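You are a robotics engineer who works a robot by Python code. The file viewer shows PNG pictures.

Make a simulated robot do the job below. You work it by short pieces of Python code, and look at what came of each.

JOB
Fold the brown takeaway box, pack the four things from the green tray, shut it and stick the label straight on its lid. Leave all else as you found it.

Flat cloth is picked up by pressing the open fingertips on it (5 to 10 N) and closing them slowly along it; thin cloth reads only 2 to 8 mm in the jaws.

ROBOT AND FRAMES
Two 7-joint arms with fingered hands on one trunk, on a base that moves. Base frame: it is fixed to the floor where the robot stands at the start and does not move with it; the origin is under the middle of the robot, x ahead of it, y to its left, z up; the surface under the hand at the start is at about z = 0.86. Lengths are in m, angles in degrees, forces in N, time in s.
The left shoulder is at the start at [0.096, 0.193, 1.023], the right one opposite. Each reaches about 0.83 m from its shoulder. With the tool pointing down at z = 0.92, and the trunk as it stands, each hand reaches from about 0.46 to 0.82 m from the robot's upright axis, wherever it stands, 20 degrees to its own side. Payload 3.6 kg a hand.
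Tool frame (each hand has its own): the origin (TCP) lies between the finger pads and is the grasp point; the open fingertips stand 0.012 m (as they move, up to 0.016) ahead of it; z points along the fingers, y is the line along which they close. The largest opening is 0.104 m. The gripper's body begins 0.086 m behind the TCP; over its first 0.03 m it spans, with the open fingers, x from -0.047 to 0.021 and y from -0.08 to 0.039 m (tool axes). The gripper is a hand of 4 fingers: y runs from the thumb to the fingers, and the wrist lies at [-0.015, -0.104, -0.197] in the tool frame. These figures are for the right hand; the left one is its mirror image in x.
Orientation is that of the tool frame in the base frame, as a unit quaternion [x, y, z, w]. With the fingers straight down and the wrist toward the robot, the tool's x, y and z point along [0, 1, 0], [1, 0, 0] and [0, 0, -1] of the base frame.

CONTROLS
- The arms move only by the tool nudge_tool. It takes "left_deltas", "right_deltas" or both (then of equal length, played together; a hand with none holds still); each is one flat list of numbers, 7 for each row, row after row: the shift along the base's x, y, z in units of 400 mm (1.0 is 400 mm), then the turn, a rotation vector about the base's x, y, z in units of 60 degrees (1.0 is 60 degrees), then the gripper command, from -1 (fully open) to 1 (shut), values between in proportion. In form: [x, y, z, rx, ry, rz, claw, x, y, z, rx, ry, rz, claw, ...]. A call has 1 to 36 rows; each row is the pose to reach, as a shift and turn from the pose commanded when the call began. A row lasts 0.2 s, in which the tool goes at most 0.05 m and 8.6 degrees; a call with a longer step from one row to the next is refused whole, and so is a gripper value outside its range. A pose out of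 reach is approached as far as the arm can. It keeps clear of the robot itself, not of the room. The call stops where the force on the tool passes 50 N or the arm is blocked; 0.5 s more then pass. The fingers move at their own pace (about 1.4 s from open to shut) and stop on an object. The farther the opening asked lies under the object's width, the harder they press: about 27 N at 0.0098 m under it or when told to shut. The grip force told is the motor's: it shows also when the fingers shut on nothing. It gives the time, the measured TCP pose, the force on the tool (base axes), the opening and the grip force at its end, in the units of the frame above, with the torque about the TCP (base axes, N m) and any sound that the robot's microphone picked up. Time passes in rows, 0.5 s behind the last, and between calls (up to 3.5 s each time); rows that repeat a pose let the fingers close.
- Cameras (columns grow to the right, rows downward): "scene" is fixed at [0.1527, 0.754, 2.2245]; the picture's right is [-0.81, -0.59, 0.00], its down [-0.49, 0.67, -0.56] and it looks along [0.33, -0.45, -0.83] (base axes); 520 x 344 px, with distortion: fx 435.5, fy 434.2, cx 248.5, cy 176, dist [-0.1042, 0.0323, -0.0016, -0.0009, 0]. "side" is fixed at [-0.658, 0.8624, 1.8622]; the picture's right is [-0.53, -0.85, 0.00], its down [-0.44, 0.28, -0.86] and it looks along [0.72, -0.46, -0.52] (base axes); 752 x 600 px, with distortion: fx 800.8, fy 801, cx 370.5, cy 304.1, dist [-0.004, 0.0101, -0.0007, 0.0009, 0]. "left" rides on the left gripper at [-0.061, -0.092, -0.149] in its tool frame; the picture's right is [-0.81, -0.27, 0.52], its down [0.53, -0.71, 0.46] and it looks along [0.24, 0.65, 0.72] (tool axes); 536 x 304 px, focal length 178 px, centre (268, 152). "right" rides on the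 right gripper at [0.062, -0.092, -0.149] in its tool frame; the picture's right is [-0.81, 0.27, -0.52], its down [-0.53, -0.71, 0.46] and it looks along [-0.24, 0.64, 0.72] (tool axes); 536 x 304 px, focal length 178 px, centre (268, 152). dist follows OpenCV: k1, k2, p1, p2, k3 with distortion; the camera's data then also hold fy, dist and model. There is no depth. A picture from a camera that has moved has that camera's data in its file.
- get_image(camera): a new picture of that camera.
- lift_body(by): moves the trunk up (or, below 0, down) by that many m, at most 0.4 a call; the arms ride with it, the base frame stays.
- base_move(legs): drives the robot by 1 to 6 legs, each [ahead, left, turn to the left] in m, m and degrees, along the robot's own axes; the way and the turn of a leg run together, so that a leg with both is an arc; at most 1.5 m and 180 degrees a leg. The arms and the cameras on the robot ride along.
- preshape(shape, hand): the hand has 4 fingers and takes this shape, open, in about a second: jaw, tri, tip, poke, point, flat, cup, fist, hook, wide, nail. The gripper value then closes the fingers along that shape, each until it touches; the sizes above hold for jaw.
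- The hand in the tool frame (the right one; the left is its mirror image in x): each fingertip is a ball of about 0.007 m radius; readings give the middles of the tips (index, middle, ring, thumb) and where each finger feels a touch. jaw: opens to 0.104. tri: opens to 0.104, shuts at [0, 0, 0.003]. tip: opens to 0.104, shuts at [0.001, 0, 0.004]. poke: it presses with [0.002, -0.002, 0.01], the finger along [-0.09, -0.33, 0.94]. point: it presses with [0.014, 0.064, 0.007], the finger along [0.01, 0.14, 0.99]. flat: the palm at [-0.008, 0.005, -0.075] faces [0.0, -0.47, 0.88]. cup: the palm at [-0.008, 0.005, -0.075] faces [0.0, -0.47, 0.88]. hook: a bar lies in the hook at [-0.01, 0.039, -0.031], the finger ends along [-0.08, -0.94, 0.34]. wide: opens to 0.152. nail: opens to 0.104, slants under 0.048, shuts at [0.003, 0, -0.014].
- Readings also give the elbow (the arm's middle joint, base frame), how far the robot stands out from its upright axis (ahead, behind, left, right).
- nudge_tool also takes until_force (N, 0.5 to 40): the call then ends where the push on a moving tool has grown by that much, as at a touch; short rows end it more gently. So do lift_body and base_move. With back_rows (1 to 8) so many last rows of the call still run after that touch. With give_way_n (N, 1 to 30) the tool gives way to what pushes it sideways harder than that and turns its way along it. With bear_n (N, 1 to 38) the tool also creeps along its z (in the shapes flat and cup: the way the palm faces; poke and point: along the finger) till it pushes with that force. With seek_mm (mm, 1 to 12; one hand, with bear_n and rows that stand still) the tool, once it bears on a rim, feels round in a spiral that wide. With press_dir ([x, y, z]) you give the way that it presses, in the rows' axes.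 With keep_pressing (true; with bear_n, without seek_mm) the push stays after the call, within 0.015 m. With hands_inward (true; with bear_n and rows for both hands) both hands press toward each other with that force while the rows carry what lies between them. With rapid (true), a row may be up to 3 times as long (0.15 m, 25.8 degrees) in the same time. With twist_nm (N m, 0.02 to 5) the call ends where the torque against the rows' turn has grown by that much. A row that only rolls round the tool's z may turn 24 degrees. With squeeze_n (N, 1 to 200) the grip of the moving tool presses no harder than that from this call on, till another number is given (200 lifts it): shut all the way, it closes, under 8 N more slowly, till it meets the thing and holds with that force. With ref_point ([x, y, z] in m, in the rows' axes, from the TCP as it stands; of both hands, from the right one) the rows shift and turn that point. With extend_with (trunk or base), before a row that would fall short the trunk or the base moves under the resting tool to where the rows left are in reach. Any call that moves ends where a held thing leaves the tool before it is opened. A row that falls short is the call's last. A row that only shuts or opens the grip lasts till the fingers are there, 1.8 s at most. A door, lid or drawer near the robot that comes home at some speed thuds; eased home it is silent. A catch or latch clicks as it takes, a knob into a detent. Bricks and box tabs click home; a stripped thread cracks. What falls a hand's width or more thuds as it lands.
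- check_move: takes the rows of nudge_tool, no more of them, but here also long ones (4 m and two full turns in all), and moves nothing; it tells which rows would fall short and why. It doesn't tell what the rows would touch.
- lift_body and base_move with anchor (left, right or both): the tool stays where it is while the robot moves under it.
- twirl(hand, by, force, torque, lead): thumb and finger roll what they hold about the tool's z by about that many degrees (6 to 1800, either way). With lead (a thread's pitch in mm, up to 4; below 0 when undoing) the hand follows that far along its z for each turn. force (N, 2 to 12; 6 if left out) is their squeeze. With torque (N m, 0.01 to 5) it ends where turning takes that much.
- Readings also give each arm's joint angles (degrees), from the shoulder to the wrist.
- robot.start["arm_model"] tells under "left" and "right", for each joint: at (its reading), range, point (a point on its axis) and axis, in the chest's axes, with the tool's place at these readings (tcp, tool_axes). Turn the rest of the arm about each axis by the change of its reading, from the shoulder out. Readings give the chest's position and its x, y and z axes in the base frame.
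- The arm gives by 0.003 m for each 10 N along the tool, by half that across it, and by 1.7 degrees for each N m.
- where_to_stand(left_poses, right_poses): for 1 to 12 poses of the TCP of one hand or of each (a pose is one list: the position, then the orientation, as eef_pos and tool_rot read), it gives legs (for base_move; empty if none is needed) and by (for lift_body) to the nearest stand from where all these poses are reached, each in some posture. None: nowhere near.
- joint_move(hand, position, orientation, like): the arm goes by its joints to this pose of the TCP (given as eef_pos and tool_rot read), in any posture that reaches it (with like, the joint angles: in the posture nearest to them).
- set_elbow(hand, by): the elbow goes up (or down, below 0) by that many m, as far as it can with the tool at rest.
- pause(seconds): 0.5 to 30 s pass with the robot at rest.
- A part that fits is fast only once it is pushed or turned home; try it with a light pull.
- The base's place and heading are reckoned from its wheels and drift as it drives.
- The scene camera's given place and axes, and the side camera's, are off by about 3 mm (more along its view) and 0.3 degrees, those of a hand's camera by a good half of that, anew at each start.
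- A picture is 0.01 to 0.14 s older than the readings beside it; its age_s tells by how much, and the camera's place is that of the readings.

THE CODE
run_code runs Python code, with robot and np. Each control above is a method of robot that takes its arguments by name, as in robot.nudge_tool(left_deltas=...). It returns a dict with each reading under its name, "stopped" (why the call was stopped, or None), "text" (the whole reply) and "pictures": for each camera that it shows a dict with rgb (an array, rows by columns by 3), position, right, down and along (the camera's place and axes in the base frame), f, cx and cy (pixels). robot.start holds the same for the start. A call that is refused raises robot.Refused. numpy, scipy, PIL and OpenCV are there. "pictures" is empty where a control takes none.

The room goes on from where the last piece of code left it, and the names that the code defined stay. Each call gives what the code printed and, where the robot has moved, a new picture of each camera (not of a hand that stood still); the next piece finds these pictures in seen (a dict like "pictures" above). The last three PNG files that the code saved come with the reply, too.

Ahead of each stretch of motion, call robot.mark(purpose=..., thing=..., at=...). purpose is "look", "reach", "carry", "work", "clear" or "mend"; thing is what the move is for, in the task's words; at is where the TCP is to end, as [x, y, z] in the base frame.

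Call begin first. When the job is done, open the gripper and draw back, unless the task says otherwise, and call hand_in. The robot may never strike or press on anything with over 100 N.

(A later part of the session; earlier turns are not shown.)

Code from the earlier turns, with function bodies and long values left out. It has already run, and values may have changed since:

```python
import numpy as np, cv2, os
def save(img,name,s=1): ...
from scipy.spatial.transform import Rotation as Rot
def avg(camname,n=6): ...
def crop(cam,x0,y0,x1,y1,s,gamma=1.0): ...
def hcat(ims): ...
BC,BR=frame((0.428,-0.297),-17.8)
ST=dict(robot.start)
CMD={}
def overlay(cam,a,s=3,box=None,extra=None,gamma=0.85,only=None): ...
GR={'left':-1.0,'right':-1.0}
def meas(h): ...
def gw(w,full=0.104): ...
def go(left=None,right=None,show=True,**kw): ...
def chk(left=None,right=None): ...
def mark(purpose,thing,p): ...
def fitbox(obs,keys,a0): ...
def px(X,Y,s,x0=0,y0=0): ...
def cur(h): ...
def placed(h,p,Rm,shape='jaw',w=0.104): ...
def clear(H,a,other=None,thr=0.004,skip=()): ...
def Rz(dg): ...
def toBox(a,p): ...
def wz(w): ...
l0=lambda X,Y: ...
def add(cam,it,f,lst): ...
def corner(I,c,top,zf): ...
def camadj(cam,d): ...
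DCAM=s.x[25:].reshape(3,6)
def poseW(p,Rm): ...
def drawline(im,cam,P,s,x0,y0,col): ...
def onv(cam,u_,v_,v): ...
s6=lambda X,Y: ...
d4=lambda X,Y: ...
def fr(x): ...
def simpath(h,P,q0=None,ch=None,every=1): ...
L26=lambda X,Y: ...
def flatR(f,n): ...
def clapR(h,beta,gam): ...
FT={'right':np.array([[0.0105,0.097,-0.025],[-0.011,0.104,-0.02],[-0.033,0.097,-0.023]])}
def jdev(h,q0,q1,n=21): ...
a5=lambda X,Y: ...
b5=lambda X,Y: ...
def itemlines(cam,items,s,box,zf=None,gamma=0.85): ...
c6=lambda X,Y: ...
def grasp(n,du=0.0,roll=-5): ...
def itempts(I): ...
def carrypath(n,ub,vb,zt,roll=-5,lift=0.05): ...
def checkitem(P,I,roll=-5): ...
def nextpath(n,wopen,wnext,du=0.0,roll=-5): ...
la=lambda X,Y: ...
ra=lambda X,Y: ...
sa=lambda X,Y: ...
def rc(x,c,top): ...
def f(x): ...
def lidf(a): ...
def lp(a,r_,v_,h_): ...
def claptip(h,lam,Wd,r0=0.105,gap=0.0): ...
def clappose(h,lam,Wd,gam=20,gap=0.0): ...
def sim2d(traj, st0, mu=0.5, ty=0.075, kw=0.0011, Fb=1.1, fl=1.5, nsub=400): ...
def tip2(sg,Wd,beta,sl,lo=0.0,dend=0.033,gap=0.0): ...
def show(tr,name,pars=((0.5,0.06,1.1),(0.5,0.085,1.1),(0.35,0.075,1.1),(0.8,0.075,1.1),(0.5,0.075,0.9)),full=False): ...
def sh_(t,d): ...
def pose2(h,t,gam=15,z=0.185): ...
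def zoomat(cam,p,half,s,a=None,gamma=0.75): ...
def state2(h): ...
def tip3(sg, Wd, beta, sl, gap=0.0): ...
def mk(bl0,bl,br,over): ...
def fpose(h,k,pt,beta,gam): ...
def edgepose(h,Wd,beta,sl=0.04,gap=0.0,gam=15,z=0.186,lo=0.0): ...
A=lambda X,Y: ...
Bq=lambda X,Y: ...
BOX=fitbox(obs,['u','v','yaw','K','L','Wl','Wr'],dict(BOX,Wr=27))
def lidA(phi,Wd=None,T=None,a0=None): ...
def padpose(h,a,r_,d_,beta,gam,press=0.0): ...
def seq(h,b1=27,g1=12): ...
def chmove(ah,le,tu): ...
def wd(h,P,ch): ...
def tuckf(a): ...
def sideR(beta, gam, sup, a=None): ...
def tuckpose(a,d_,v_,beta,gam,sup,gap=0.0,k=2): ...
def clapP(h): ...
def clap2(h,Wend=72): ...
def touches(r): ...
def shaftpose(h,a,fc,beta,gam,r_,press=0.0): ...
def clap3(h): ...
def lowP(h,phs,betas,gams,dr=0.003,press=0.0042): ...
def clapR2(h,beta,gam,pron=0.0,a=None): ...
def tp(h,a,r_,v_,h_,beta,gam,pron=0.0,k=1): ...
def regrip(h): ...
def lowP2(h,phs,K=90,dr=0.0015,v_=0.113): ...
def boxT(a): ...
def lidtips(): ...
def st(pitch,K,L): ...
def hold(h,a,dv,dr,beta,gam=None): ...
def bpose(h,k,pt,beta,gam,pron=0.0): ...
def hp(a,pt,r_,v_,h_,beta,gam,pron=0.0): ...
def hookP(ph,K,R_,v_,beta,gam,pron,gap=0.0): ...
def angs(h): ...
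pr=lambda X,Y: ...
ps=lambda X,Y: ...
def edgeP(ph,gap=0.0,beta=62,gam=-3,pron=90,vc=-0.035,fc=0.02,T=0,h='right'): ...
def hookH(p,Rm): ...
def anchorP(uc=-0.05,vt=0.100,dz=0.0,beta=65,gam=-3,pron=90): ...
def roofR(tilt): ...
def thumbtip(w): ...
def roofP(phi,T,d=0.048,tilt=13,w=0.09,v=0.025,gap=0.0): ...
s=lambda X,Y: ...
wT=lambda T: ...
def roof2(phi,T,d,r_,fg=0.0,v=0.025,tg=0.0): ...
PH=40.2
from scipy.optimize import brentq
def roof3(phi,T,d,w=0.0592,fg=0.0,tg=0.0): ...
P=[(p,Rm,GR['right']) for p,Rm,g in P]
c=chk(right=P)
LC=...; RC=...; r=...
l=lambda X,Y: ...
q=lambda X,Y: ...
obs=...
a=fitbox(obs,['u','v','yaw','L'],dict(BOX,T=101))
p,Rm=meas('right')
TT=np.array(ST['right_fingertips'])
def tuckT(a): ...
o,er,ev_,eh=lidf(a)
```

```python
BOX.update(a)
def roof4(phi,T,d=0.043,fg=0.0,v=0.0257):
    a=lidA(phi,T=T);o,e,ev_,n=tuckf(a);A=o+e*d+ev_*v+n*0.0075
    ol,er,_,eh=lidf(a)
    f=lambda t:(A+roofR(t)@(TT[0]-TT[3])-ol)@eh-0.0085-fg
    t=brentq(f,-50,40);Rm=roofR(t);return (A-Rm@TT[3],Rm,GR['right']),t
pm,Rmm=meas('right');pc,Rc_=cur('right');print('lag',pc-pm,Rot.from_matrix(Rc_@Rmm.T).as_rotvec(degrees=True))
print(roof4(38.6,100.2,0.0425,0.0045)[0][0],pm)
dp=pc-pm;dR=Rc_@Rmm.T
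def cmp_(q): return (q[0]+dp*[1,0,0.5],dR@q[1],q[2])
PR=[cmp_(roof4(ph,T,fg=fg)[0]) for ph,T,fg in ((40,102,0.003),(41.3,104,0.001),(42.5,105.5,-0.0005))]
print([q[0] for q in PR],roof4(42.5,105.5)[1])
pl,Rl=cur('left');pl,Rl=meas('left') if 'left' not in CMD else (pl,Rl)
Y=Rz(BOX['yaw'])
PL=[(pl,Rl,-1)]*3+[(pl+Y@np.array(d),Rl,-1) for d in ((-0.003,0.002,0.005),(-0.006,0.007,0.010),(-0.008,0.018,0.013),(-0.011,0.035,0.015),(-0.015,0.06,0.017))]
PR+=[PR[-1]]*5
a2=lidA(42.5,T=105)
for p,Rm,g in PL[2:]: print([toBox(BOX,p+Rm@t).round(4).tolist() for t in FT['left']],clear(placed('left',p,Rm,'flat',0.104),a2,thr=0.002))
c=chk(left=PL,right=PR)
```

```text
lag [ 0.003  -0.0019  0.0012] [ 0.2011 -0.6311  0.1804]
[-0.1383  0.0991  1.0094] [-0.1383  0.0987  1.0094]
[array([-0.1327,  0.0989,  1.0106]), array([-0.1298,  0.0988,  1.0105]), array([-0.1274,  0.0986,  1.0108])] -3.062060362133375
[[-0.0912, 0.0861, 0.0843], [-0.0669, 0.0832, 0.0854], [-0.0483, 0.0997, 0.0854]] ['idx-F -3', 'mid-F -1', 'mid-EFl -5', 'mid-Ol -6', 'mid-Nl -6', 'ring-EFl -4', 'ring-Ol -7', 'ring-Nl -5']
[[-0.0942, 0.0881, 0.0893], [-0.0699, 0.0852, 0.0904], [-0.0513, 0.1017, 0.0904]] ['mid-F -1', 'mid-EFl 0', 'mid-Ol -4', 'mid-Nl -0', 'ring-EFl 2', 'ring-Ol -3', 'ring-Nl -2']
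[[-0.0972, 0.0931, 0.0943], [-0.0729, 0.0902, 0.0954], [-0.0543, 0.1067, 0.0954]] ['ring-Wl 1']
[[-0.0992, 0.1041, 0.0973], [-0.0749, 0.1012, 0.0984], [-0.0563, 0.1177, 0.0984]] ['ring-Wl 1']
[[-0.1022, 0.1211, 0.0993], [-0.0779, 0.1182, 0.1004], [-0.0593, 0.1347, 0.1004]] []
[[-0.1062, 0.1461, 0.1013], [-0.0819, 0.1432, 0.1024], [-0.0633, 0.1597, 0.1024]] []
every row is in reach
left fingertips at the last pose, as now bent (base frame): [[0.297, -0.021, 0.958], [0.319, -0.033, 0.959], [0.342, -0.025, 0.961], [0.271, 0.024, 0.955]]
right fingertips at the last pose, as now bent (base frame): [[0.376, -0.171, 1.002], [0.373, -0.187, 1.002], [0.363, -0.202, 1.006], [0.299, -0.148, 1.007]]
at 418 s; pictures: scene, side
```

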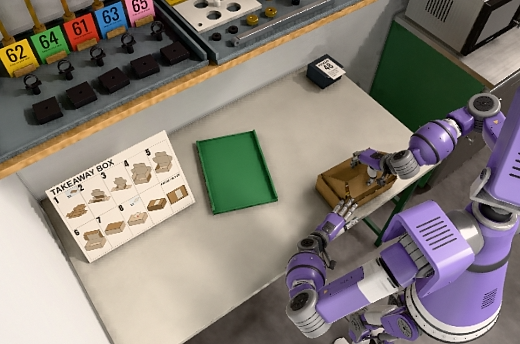

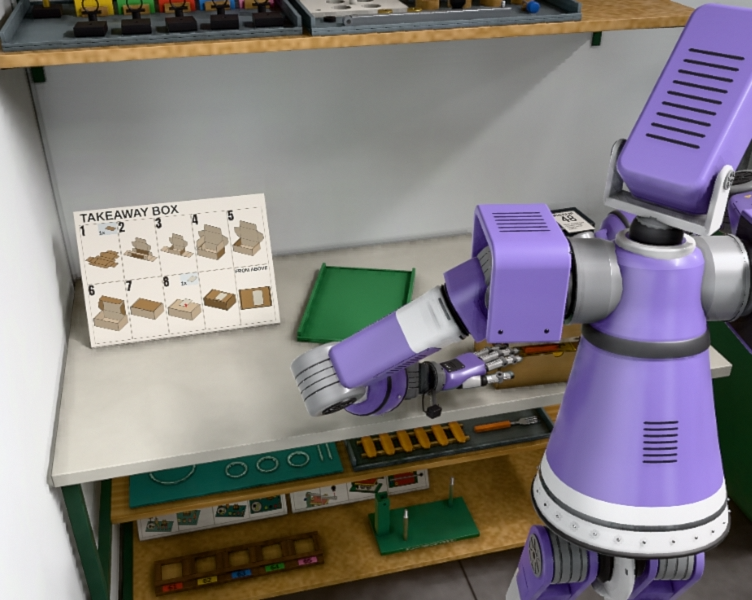

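```python
def cmp_(q): return (q[0]+dp*[1,1,0.5],dR@q[1],q[2])
PR=[cmp_(roof4(ph,T,fg=fg)[0]) for ph,T,fg in ((40,102,0.003),(41.3,104,0.001),(42.5,105.5,-0.0005))]
PR+=[PR[-1]]*5
mark('work','tuck flap and lid',PR[-1][0])
r=go(left=PL,right=PR);touches(r)
print(ST['right_fingertips'])
LC=avg('left',3);RC=avg('right',3);a=lidA(42.5,T=105)
save(overlay(LC,a,5,(130,0,330,220)),'b.png');save(overlay(RC,a,4,(130,90,390,304)),'a.png')
```

```text
t 420.3 stopped: None
  left B [-0.2158  0.291   0.8852] y [ 0.22 -0.8   0.55] z [ 0.17 -0.52 -0.84] F_B [-0.8  0.1  0.9] w 0.096 gf 0.0 q [-5.3, 67.7, -31.7, 103.7, -18.4, 31.2, 53.6]
  right B [-0.1275  0.0993  1.0089] y [ 1.   -0.06 -0.05] z [-0.05  0.   -1.  ] F_B [-2.1  0.3  1.1] w 0.068 gf 5.0 q [98.2, 19.7, -107.7, 111.8, 47.3, -73.3, 94.8]
  > right_touch: [[0.0059, 0.0359, 0.0077], [-0.0103, 0.0402, 0.0106], -, [0.0003, -0.0352, 0.0063]]
  > left joints allow a turn about the tool's z of: [220.0, -170.0]
  > right joints allow a turn about the tool's z of: [110.0, -50.0]
left deflection n [ 0.6 -0.4  0.3] x [-0.6 -0.7 -1.3]
right 0 f 0.0353 n -0.0101 r,v,h [0.0811 0.0329 0.0087] box [0.0177 0.0329 0.1389]
right 1 f 0.0404 n -0.0096 r,v,h [0.0759 0.0167 0.0089] box [0.0218 0.0167 0.1358]
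right 3 f -0.0281 n 0.0221 r,v,h [ 0.1397  0.0273 -0.0316] box [-0.0532  0.0273  0.1439]
[[0.0058, 0.041, 0.004], [-0.0105, 0.0408, 0.0046], [-0.0268, 0.0358, 0.0003], [-0.0006, -0.0415, 0.0027]]
at 420 s; pictures: scene, right, left, side, b.png, a.png
```

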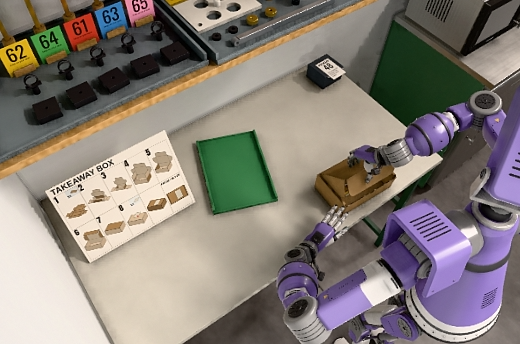

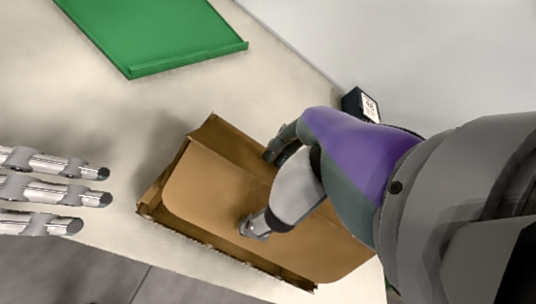

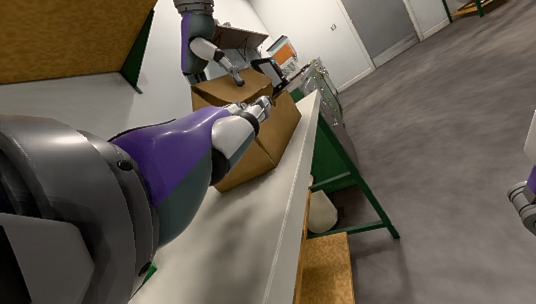

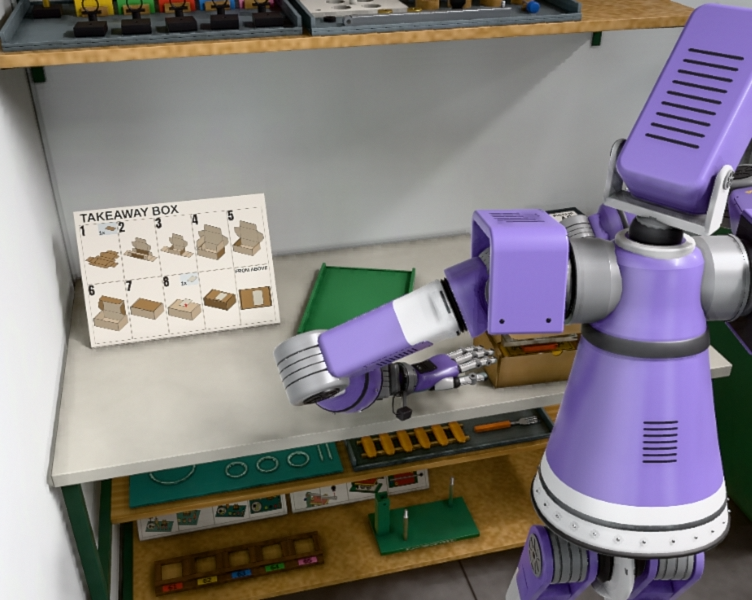

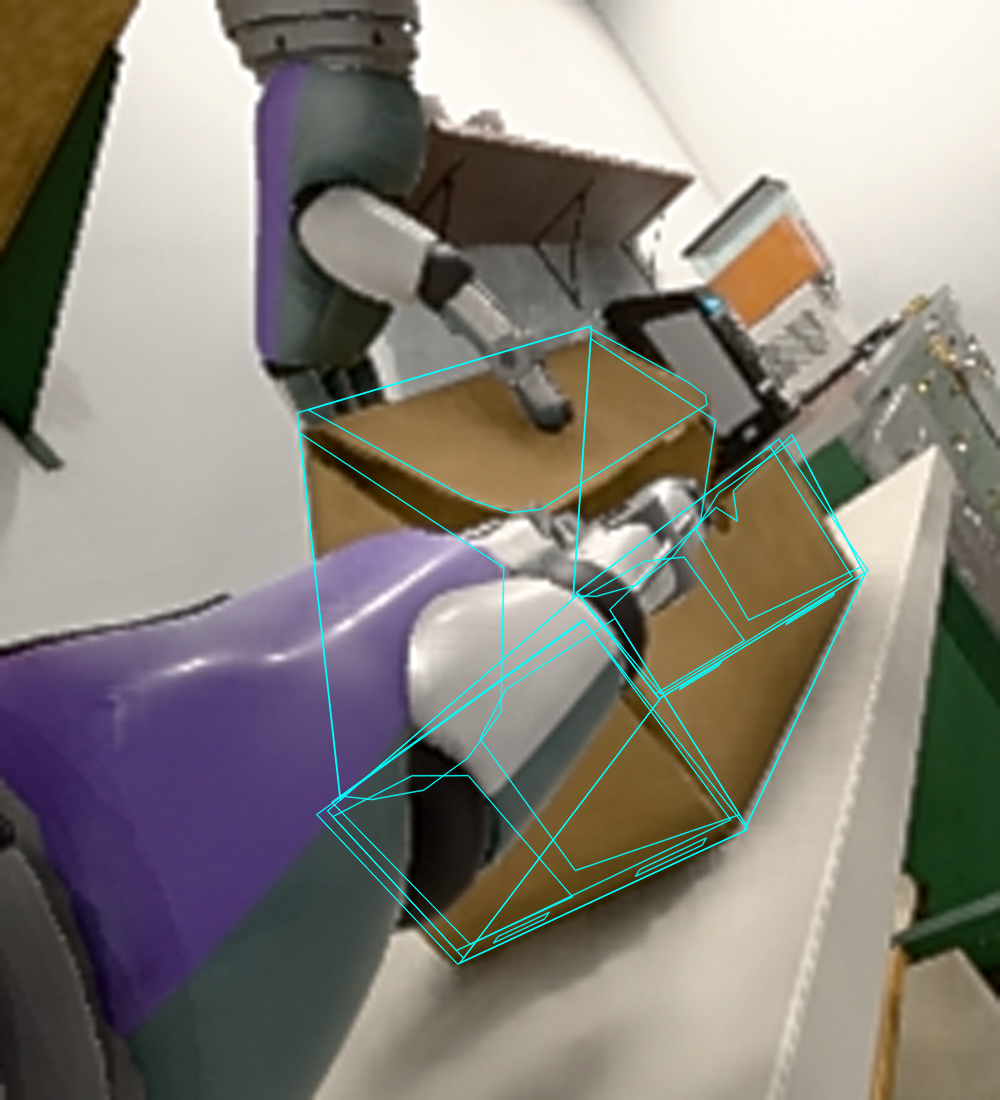

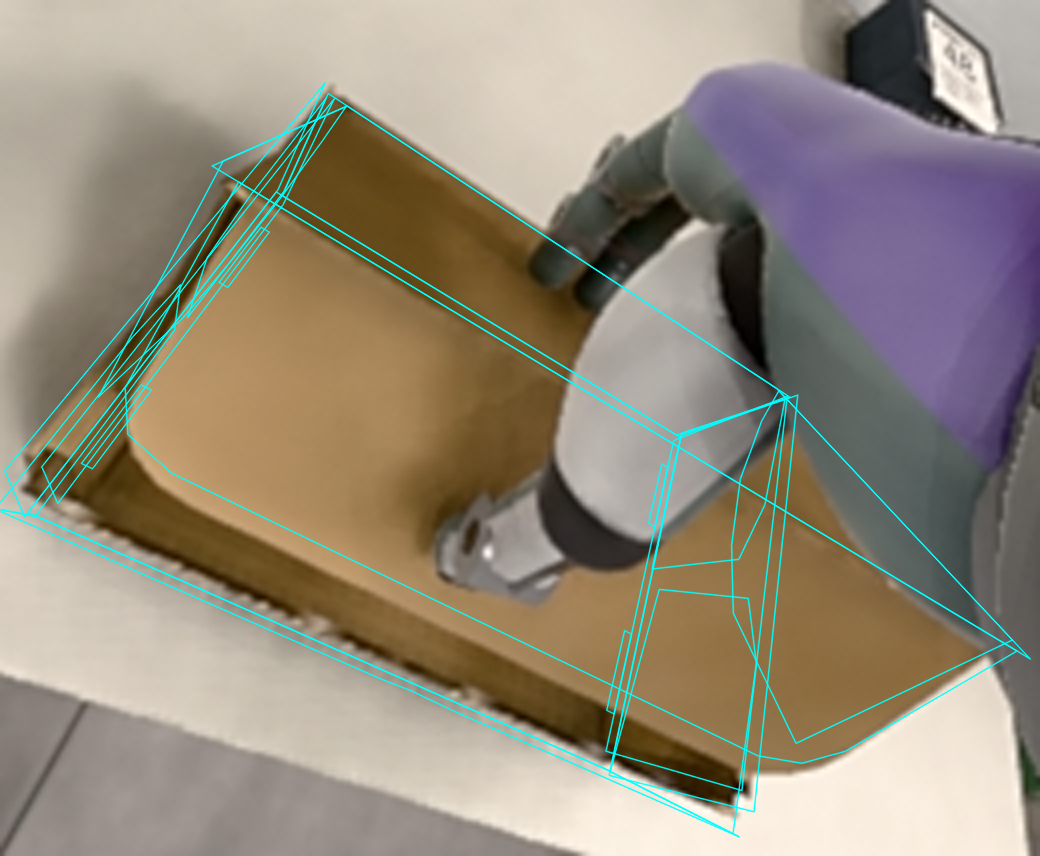

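```python
SC=camadj(avg('scene',6),DCAM[0]);LC=avg('left',5);RC=avg('right',5)
save(crop(LC,170,50,320,210,7,0.7),'b.png');save(crop(RC,125,100,385,304,5,0.7),'a.png');save(crop(SC,300,135,405,225,11,0.75),'c.png')
```

```text
at 420 s; pictures: b.png, a.png, c.png
```

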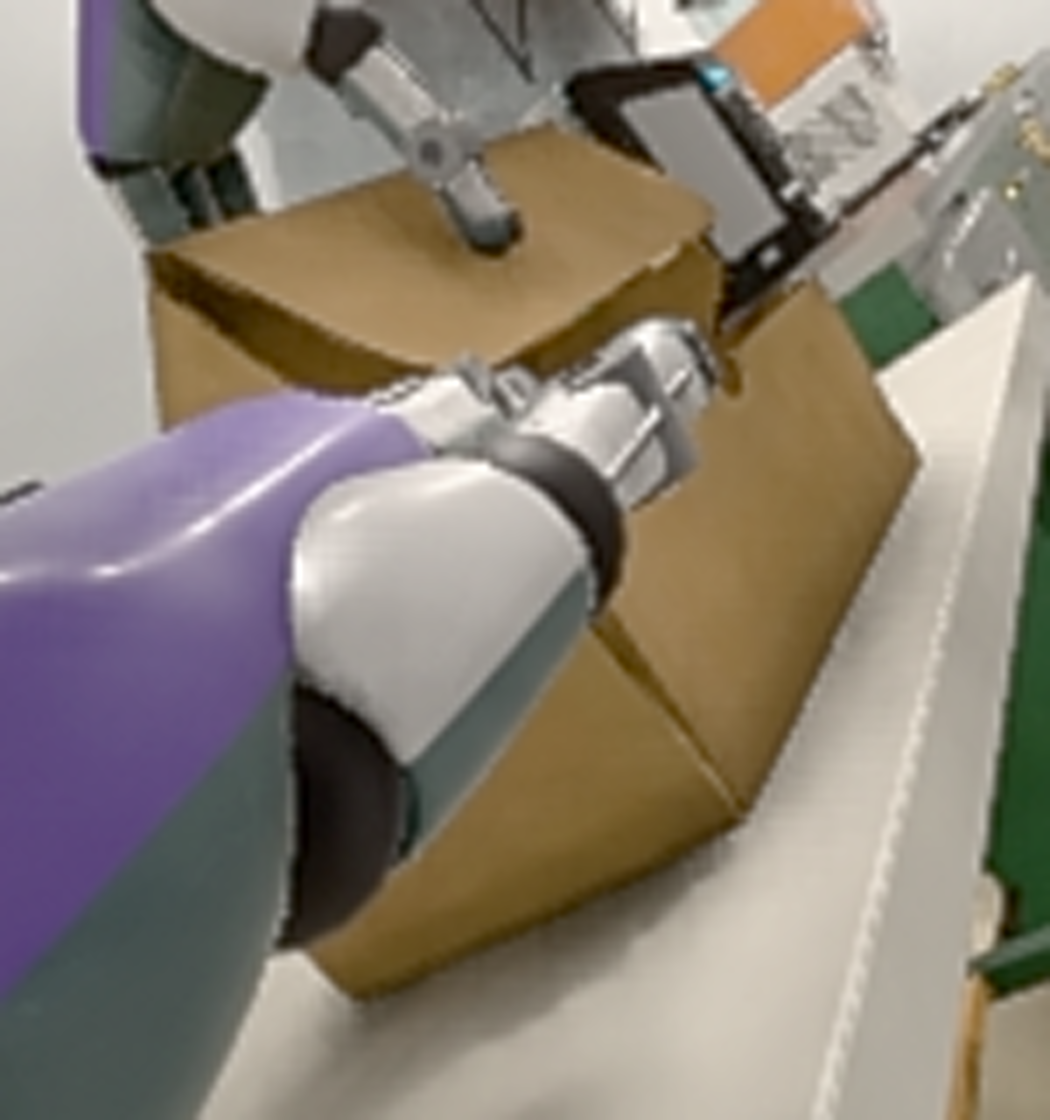

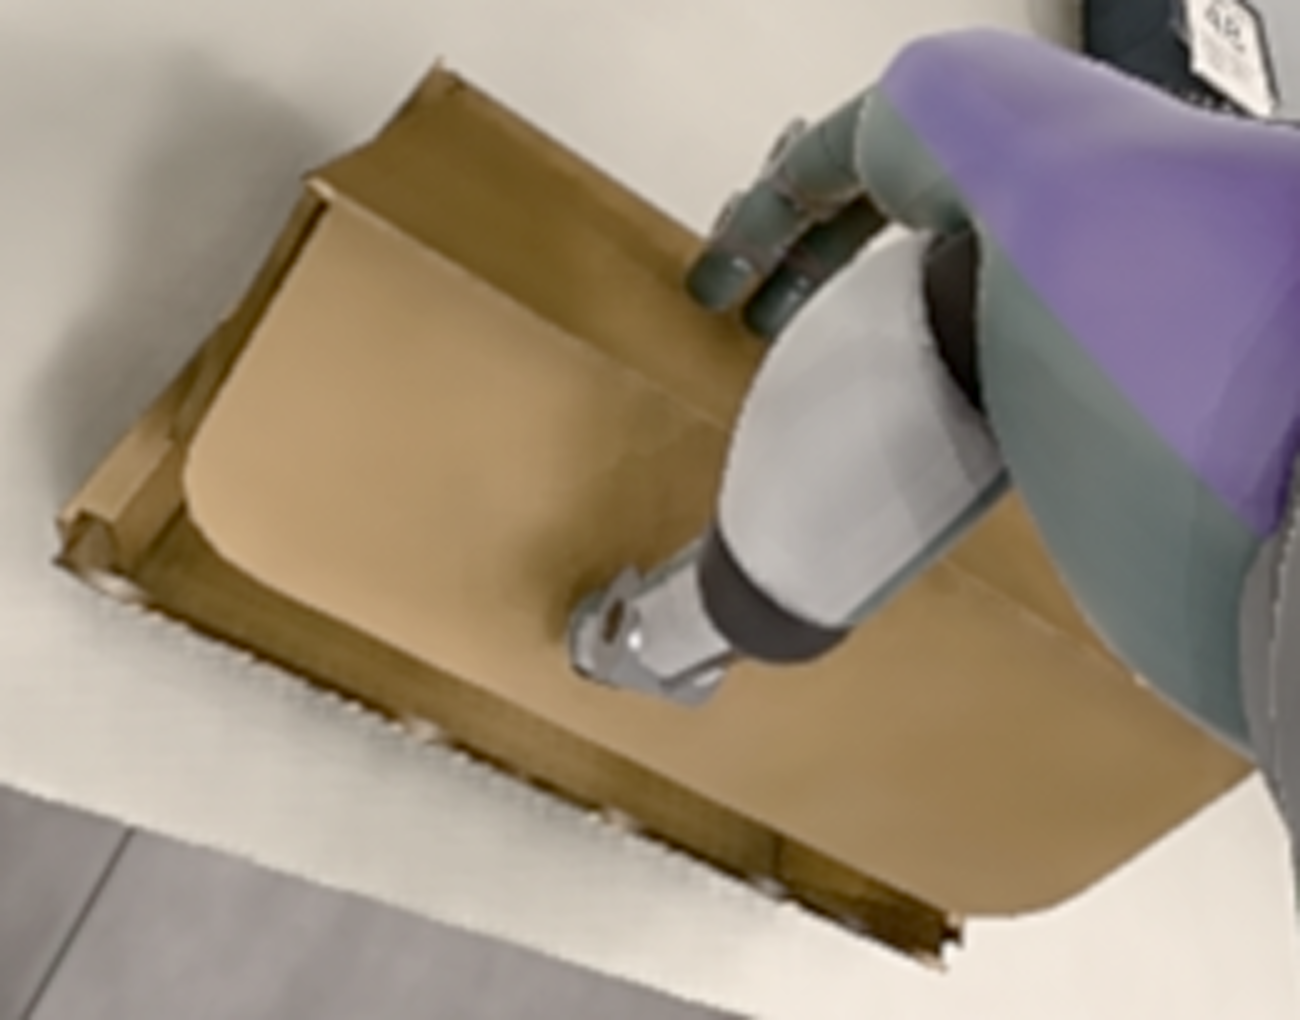

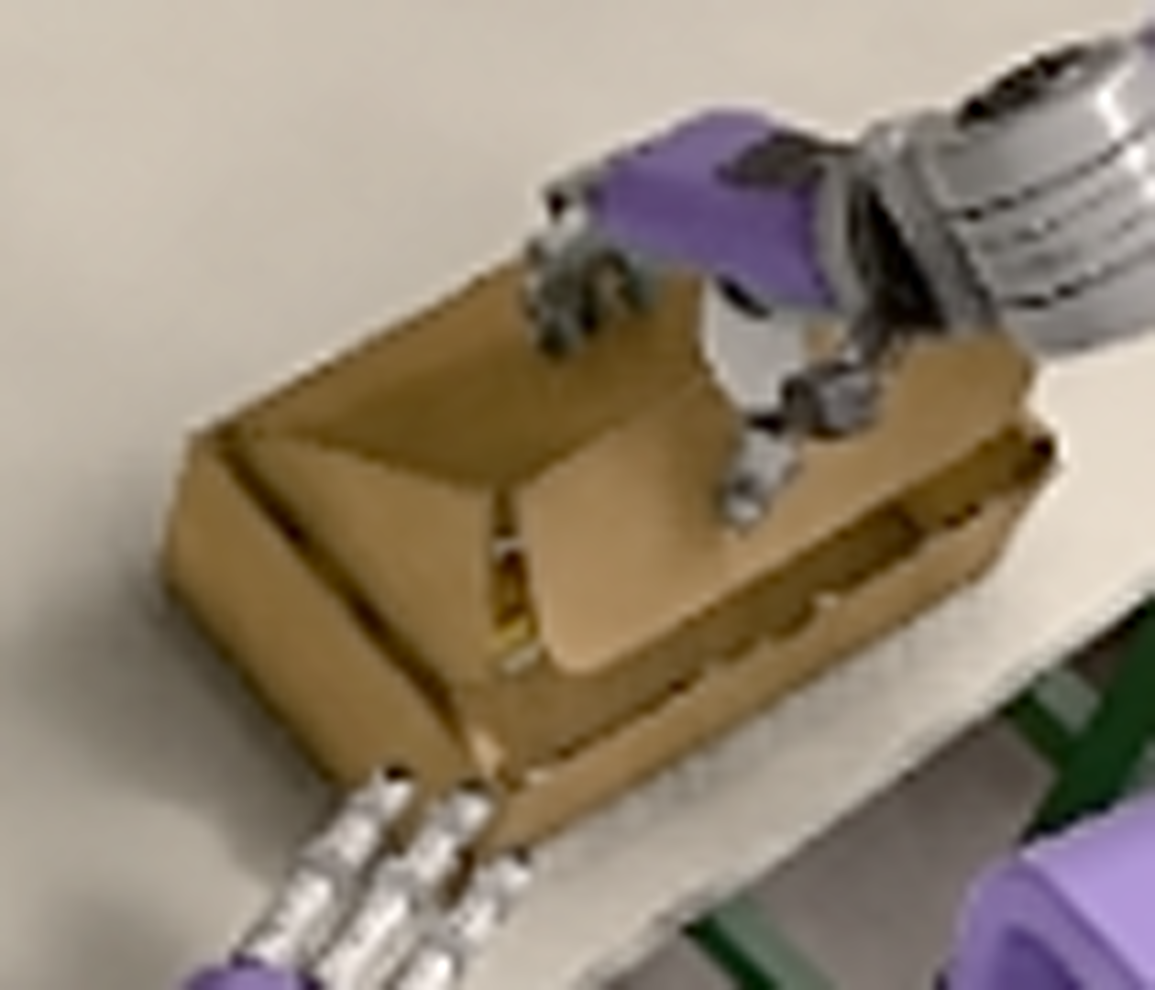

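```python
l=lambda X,Y:px(X,Y,7,170,50);q=lambda X,Y:px(X,Y,5,125,100);s=lambda X,Y:px(X,Y,11,300,135)
obs=[(LC,'L',(0.308,0.11),l(148,251)),(LC,'floor',(-0.078,0.121),l(748,818)),(LC,'floor',(-0.078,-0.121),l(921,461)),(LC,'floor',(0.078,0.121),l(358,1000)),(LC,'F',(-0.158,-0.118),l(812,281)),(LC,'L',(0.308,-0.11),l(556,125)),
(RC,'L',(0.308,0.11),q(304,180)),(RC,'K',(0.158,0.118),q(441,60)),(RC,'F',(-0.158,-0.118),q(945,968)),(RC,'F',(-0.158,0.118),q(54,561)),
(SC,'floor',(0.078,0.121),s(161,572)),(SC,'floor',(-0.078,-0.121),s(986,574)),(SC,'F',(-0.158,-0.118),s(1057,462)),(SC,'K',(0.158,0.118),s(195,434))]
a=fitbox(obs,['u','v','yaw','L','pitch','F'],dict(BOX,T=101));print(180-a['K']-a['L'])
a0_=fitbox(obs,['u','v','yaw','L','F'],dict(BOX,T=101));print(180-a0_['K']-a0_['L'])
p,Rm=meas('right');TT=np.array(ST['right_fingertips'])
for a_ in (a,a0_):
    a_['T']=tuckT(a_)[0];print(tuckT(a_))
    o,er,ev_,eh=lidf(a_);print([[round(float((p+Rm@t-o)@e),4) for e in(er,ev_,eh)] for t in TT])
save(overlay(LC,a,7,(170,50,320,210)),'b.png');save(overlay(RC,a,5,(125,100,385,304)),'a.png')
```

```text
{'u': -0.1045, 'v': 0.0694, 'yaw': -2.9446, 'L': 48.4727, 'pitch': -0.8715, 'F': 84.1094} res [ 1.  -0.4  0.7  0.9  0.3  0.2 -1.1  0.4  0.9 -0.9 -0.1 -0.6 -0.6 -0.7  1.3 -0.2  1.4 -0.9 -0.5  0.1  0.  -0.5  0.2 -0.2  0.7 -0.1  1.2  0.1]
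40.926411587854375
{'u': -0.1052, 'v': 0.0697, 'yaw': -2.9268, 'L': 49.5145, 'F': 83.7144} res [ 1.  -0.1  0.2 -0.3  0.1 -0.6 -1.   0.4  0.4 -1.7 -0.2 -0.4 -0.9 -0.9  1.3 -0.5  2.6 -0.6 -1.  -0.3  0.1 -0.3  0.4 -0.4  0.9 -0.5  1.1  0. ]
39.88454558131746
(100.45543754965657, np.float64(0.038971933197377844))
[[0.0838, 0.0343, 0.0091], [0.0836, 0.018, 0.0085], [0.0902, 0.0017, 0.0088], [0.1503, 0.0283, -0.0397]]
(99.7957389778299, np.float64(0.03888471264972441))
[[0.0841, 0.034, 0.009], [0.0839, 0.0177, 0.0084], [0.0906, 0.0014, 0.0087], [0.1508, 0.028, -0.0396]]
at 420 s; pictures: b.png, a.png
```

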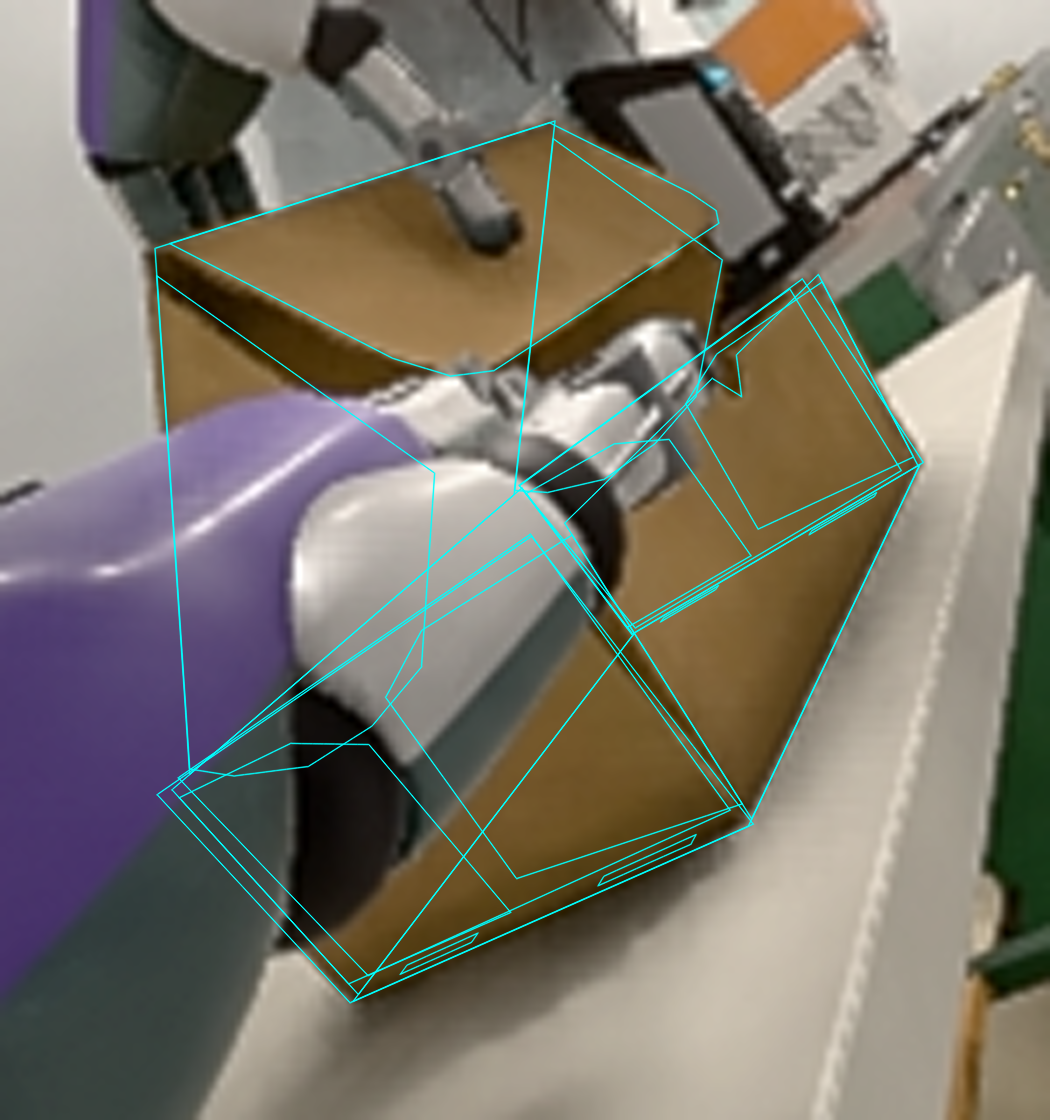

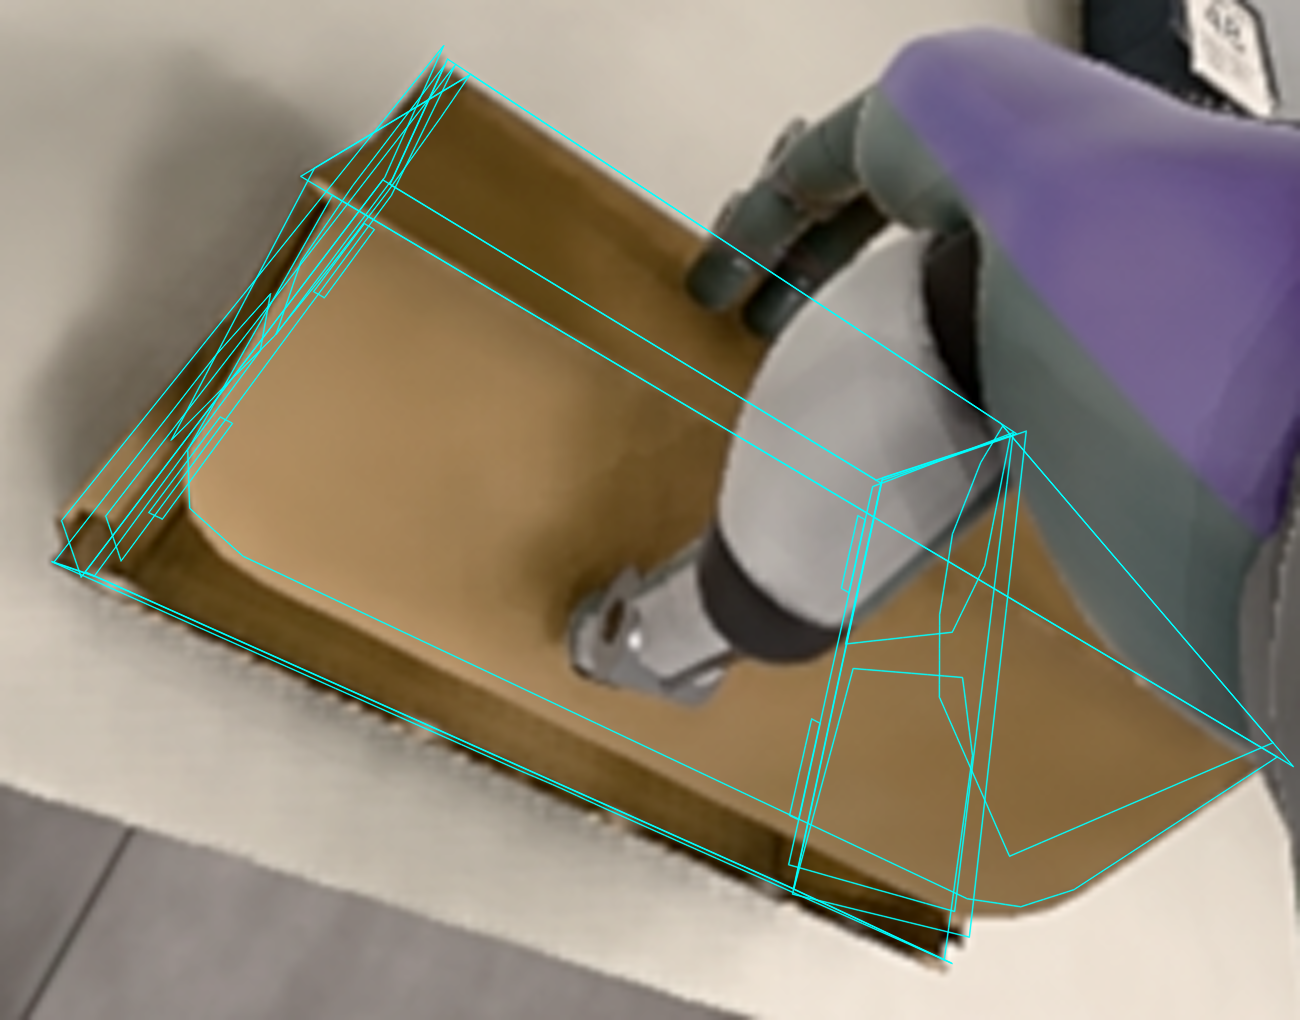

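```python
BOX.update(a0_);BOX['pitch']=0
TT0=TT.copy();TT=TT0.copy();TT[3,1]+=0.0015;TT[:3,1]-=0.0015
pm,Rmm=meas('right');pc,Rc_=cur('right');dp=pc-pm;dR=Rc_@Rmm.T;print('lag',dp)
def cmp_(q): return (q[0]+dp,dR@q[1],q[2])
PR=[cmp_(roof4(ph,T,d=0.039,fg=0.0,v=0.028)[0]) for ph,T in ((39,102),(37.5,104),(36,105),(34.5,105.5),(33,105.5))]
print(pc,[q[0] for q in PR],roof4(33,105.5,d=0.039)[1])
c=chk(right=PR+[cmp_(roof4(ph,105,d=0.039,v=0.028)[0]) for ph in (30,27,24,21)])
if 'every row' in c['text']:
    mark('work','tuck flap and lid',PR[-1][0])
    r=go(right=PR,squeeze_n=11);touches(r);print(ST['right_fingertips'])
    LC=avg('left',4);RC=avg('right',4);a=lidA(33,T=105)
    save(overlay(LC,a,7,(170,50,320,210)),'b.png');save(overlay(RC,a,5,(125,90,385,304)),'a.png')
```

```text
lag [ 0.0001 -0.0025  0.0019]
[-0.1274  0.0968  1.0108] [array([-0.1288,  0.097 ,  1.0092]), array([-0.1294,  0.0971,  1.0057]), array([-0.1304,  0.0971,  1.0026]), array([-0.1316,  0.0972,  0.9997]), array([-0.133 ,  0.0972,  0.997 ])] 5.149332393283791
every row is in reach
right fingertips at the last pose, as now bent (base frame): [[0.362, -0.167, 0.98], [0.357, -0.183, 0.98], [0.345, -0.196, 0.982], [0.286, -0.145, 0.956]]
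t 421.6 stopped: None
  right B [-0.1336  0.0977  0.9969] y [ 0.99 -0.05  0.09] z [ 0.09  0.   -1.  ] F_B [-0.9 -0.8  2.7] w 0.0648 gf 4.5 q [95.1, 20.0, -110.9, 116.9, 33.1, -76.9, 102.8]
  > right_touch: [[0.0063, 0.0355, 0.0078], [-0.0107, 0.0392, 0.0105], -, [-0.0001, -0.0354, 0.006]]
  > right joints allow a turn about the tool's z of: [90.0, -70.0]
left deflection n [ 0.6 -0.4  0.3] x [-0.6 -0.7 -1.3]
right 0 f 0.0350 n -0.0098 r,v,h [ 0.0855  0.0329 -0.0059] box [0.0063 0.0329 0.1318]
right 1 f 0.0395 n -0.0092 r,v,h [ 0.0809  0.0159 -0.0052] box [0.0102 0.0159 0.1294]
right 3 f -0.0284 n 0.0220 r,v,h [ 0.1369  0.0266 -0.0548] box [-0.0645  0.0266  0.1273]
[[0.0056, 0.0374, 0.0039], [-0.0106, 0.0405, 0.0033], [-0.0268, 0.0358, 0.0003], [0.0002, -0.0402, 0.0036]]
at 422 s; pictures: scene, right, side, b.png, a.png
```

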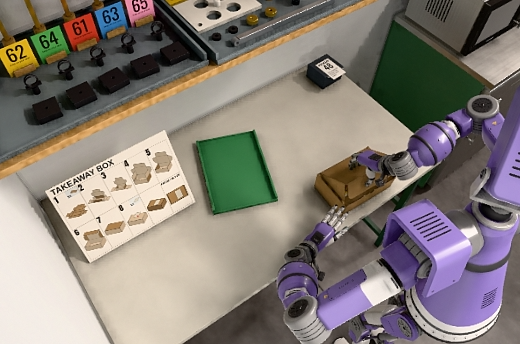

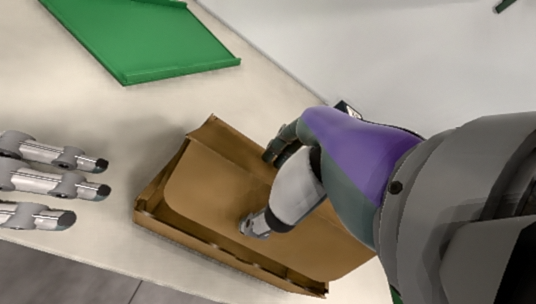

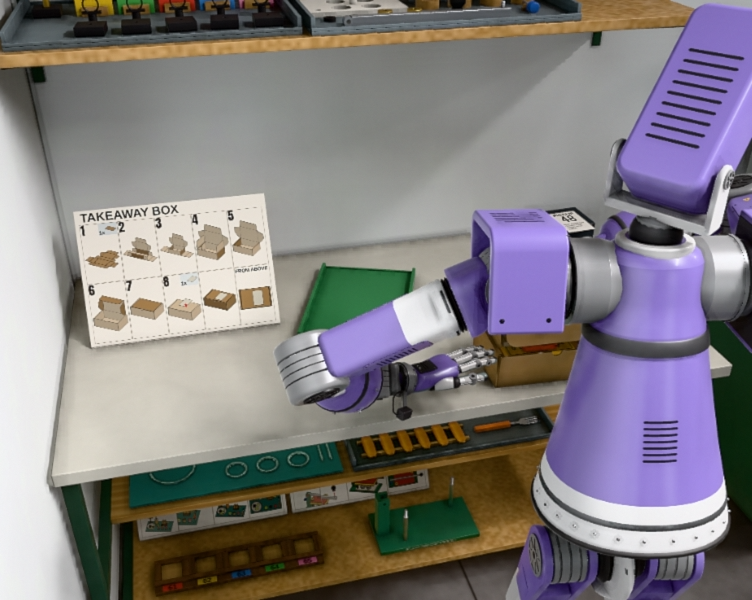

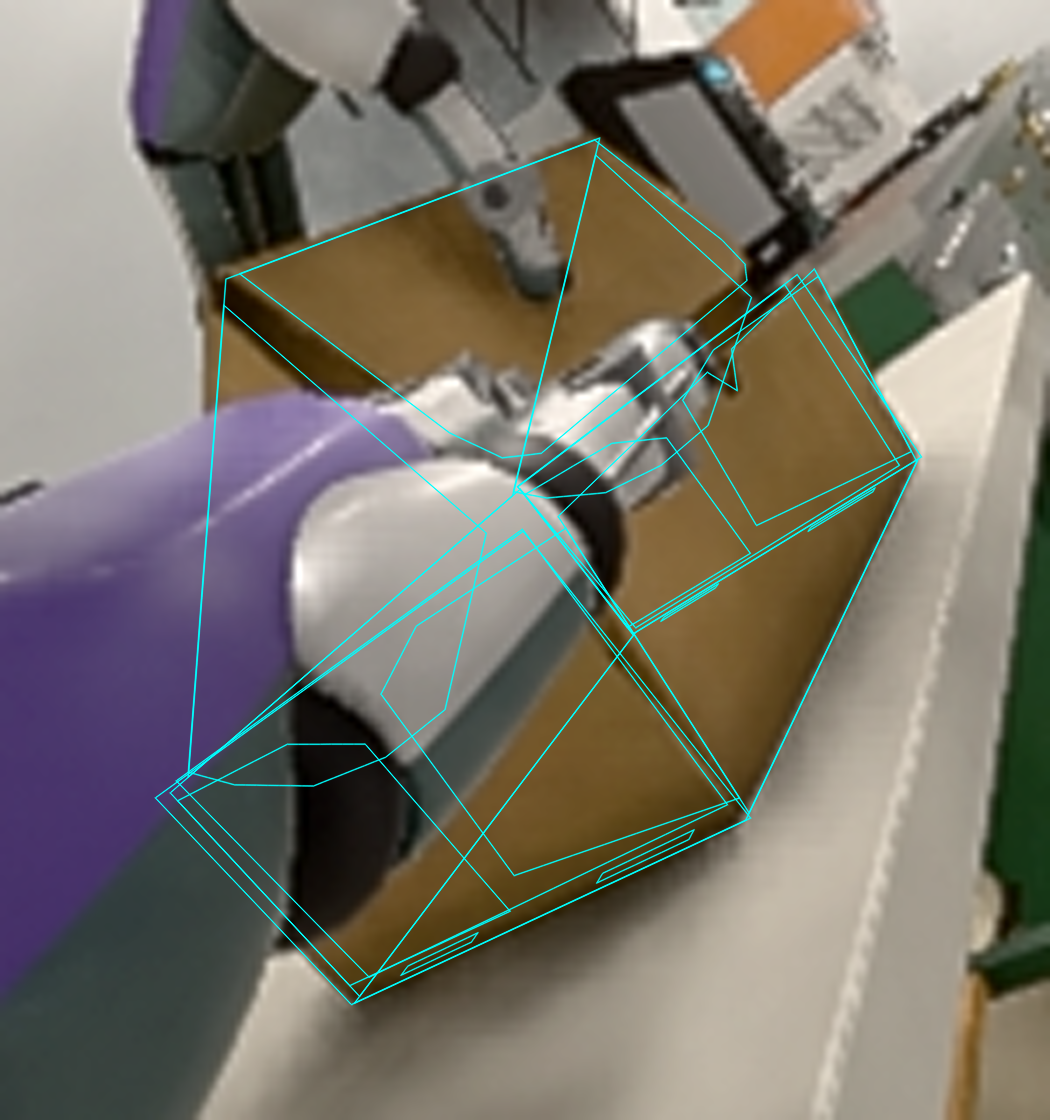

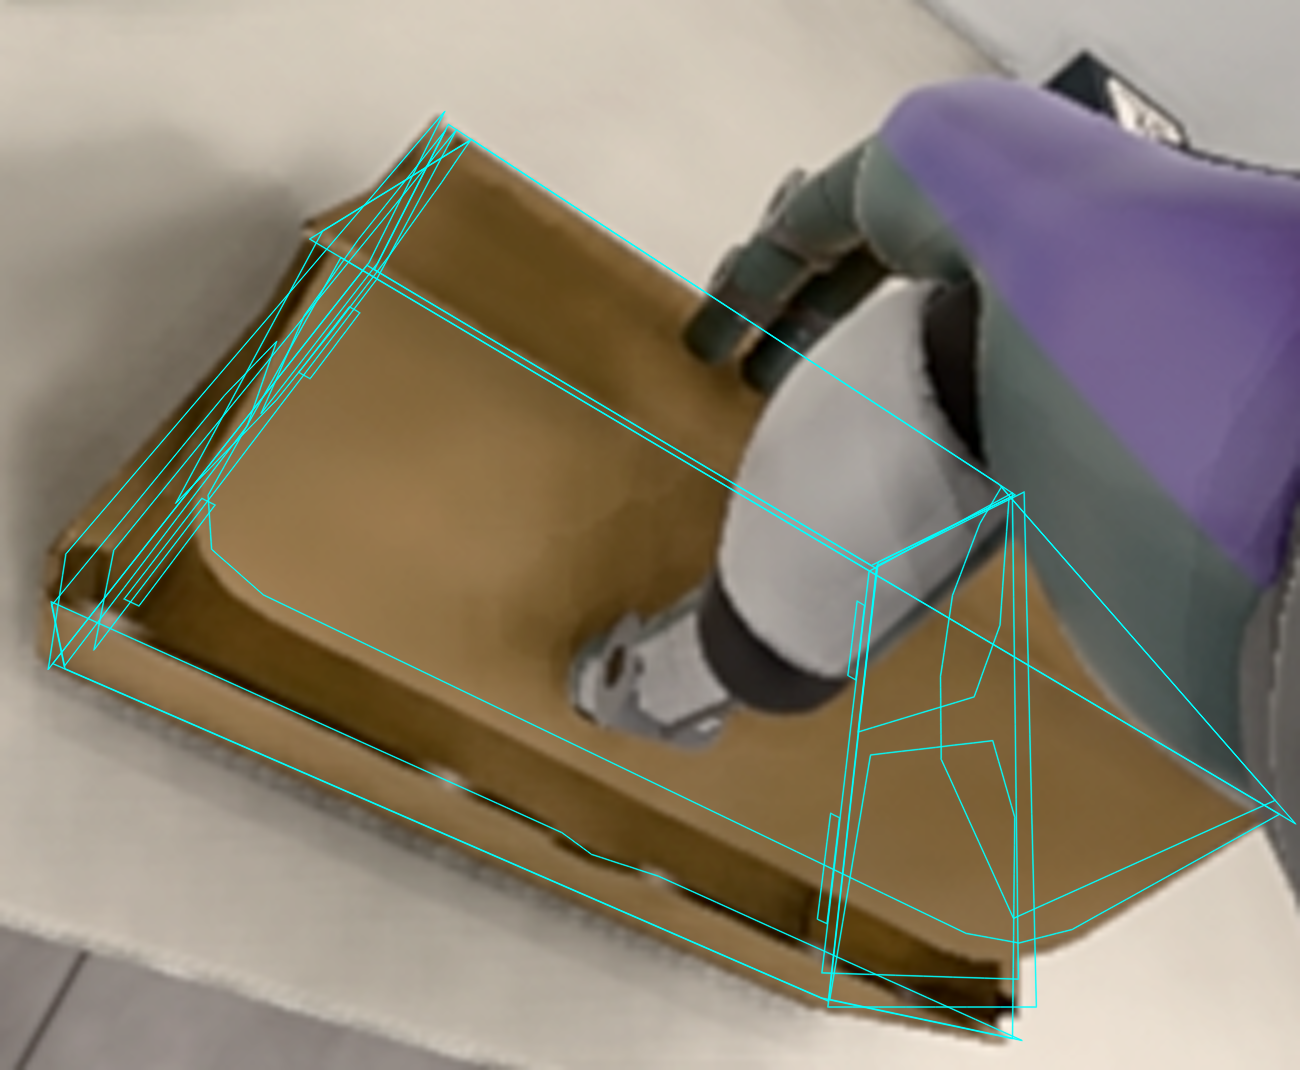

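```python
PR=[cmp_(roof4(ph,106,d=0.039,v=0.028)[0]) for ph in (31.5,30,28.5,27,25.5,24,22.5,21,19.5)]
print([clear(placed('right',p,Rm,'jaw',0.063),lidA(ph+1.2,T=104),thr=0.003,skip=('T','L')) for (p,Rm,g),ph in zip(PR,(31.5,30,28.5,27,25.5,24,22.5,21,19.5))])
c=chk(right=PR)
if 'every row' in c['text']:
    mark('work','tuck flap and lid',PR[-1][0])
    r=go(right=PR,until_force=14);touches(r);print(ST['right_fingertips'])
    LC=avg('left',4);RC=avg('right',4);a=lidA(21,T=104)
    save(overlay(LC,a,7,(170,50,320,210)),'b.png');save(crop(RC,125,90,385,304,5,0.7),'a.png')
```

```text
[[], [], [], [], [], [], [], [], []]
every row is in reach
right fingertips at the last pose, as now bent (base frame): [[0.36, -0.167, 0.977], [0.355, -0.183, 0.977], [0.345, -0.196, 0.98], [0.288, -0.146, 0.953]]
t 423.9 stopped: None
  right B [-0.1423  0.1004  0.9704] y [ 0.95 -0.05  0.32] z [ 0.32 -0.02 -0.95] F_B [-1.1 -0.2  3.1] w 0.0654 gf 4.8 q [89.0, 17.9, -119.0, 120.0, 9.8, -86.0, 113.9]
  > right_touch: [[0.0064, 0.0353, 0.0085], [-0.0103, 0.039, 0.0116], [-0.0277, 0.0299, 0.0045], [0.0, -0.0349, 0.0054]]
  > right joints allow a turn about the tool's z of: [80.0, -230.0]
left deflection n [ 0.6 -0.4  0.3] x [-0.6 -0.7 -1.3]
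right 0 f 0.0351 n -0.0091 r,v,h [ 0.0803  0.0351 -0.0258] box [-0.0025  0.0351  0.1132]
right 1 f 0.0399 n -0.0081 r,v,h [ 0.0757  0.0184 -0.0242] box [0.002  0.0184 0.1115]
right 2 f 0.0285 n -0.0101 r,v,h [ 0.0865  0.001  -0.0283] box [-0.0089  0.001   0.1152]
right 3 f -0.0282 n 0.0212 r,v,h [ 0.1195  0.0288 -0.0841] box [-0.07    0.0288  0.0936]
[[0.0059, 0.0388, 0.0052], [-0.0106, 0.0405, 0.0033], [-0.0273, 0.0344, -0.0001], [0.0002, -0.0402, 0.0036]]
at 424 s; pictures: scene, right, side, b.png, a.png
```

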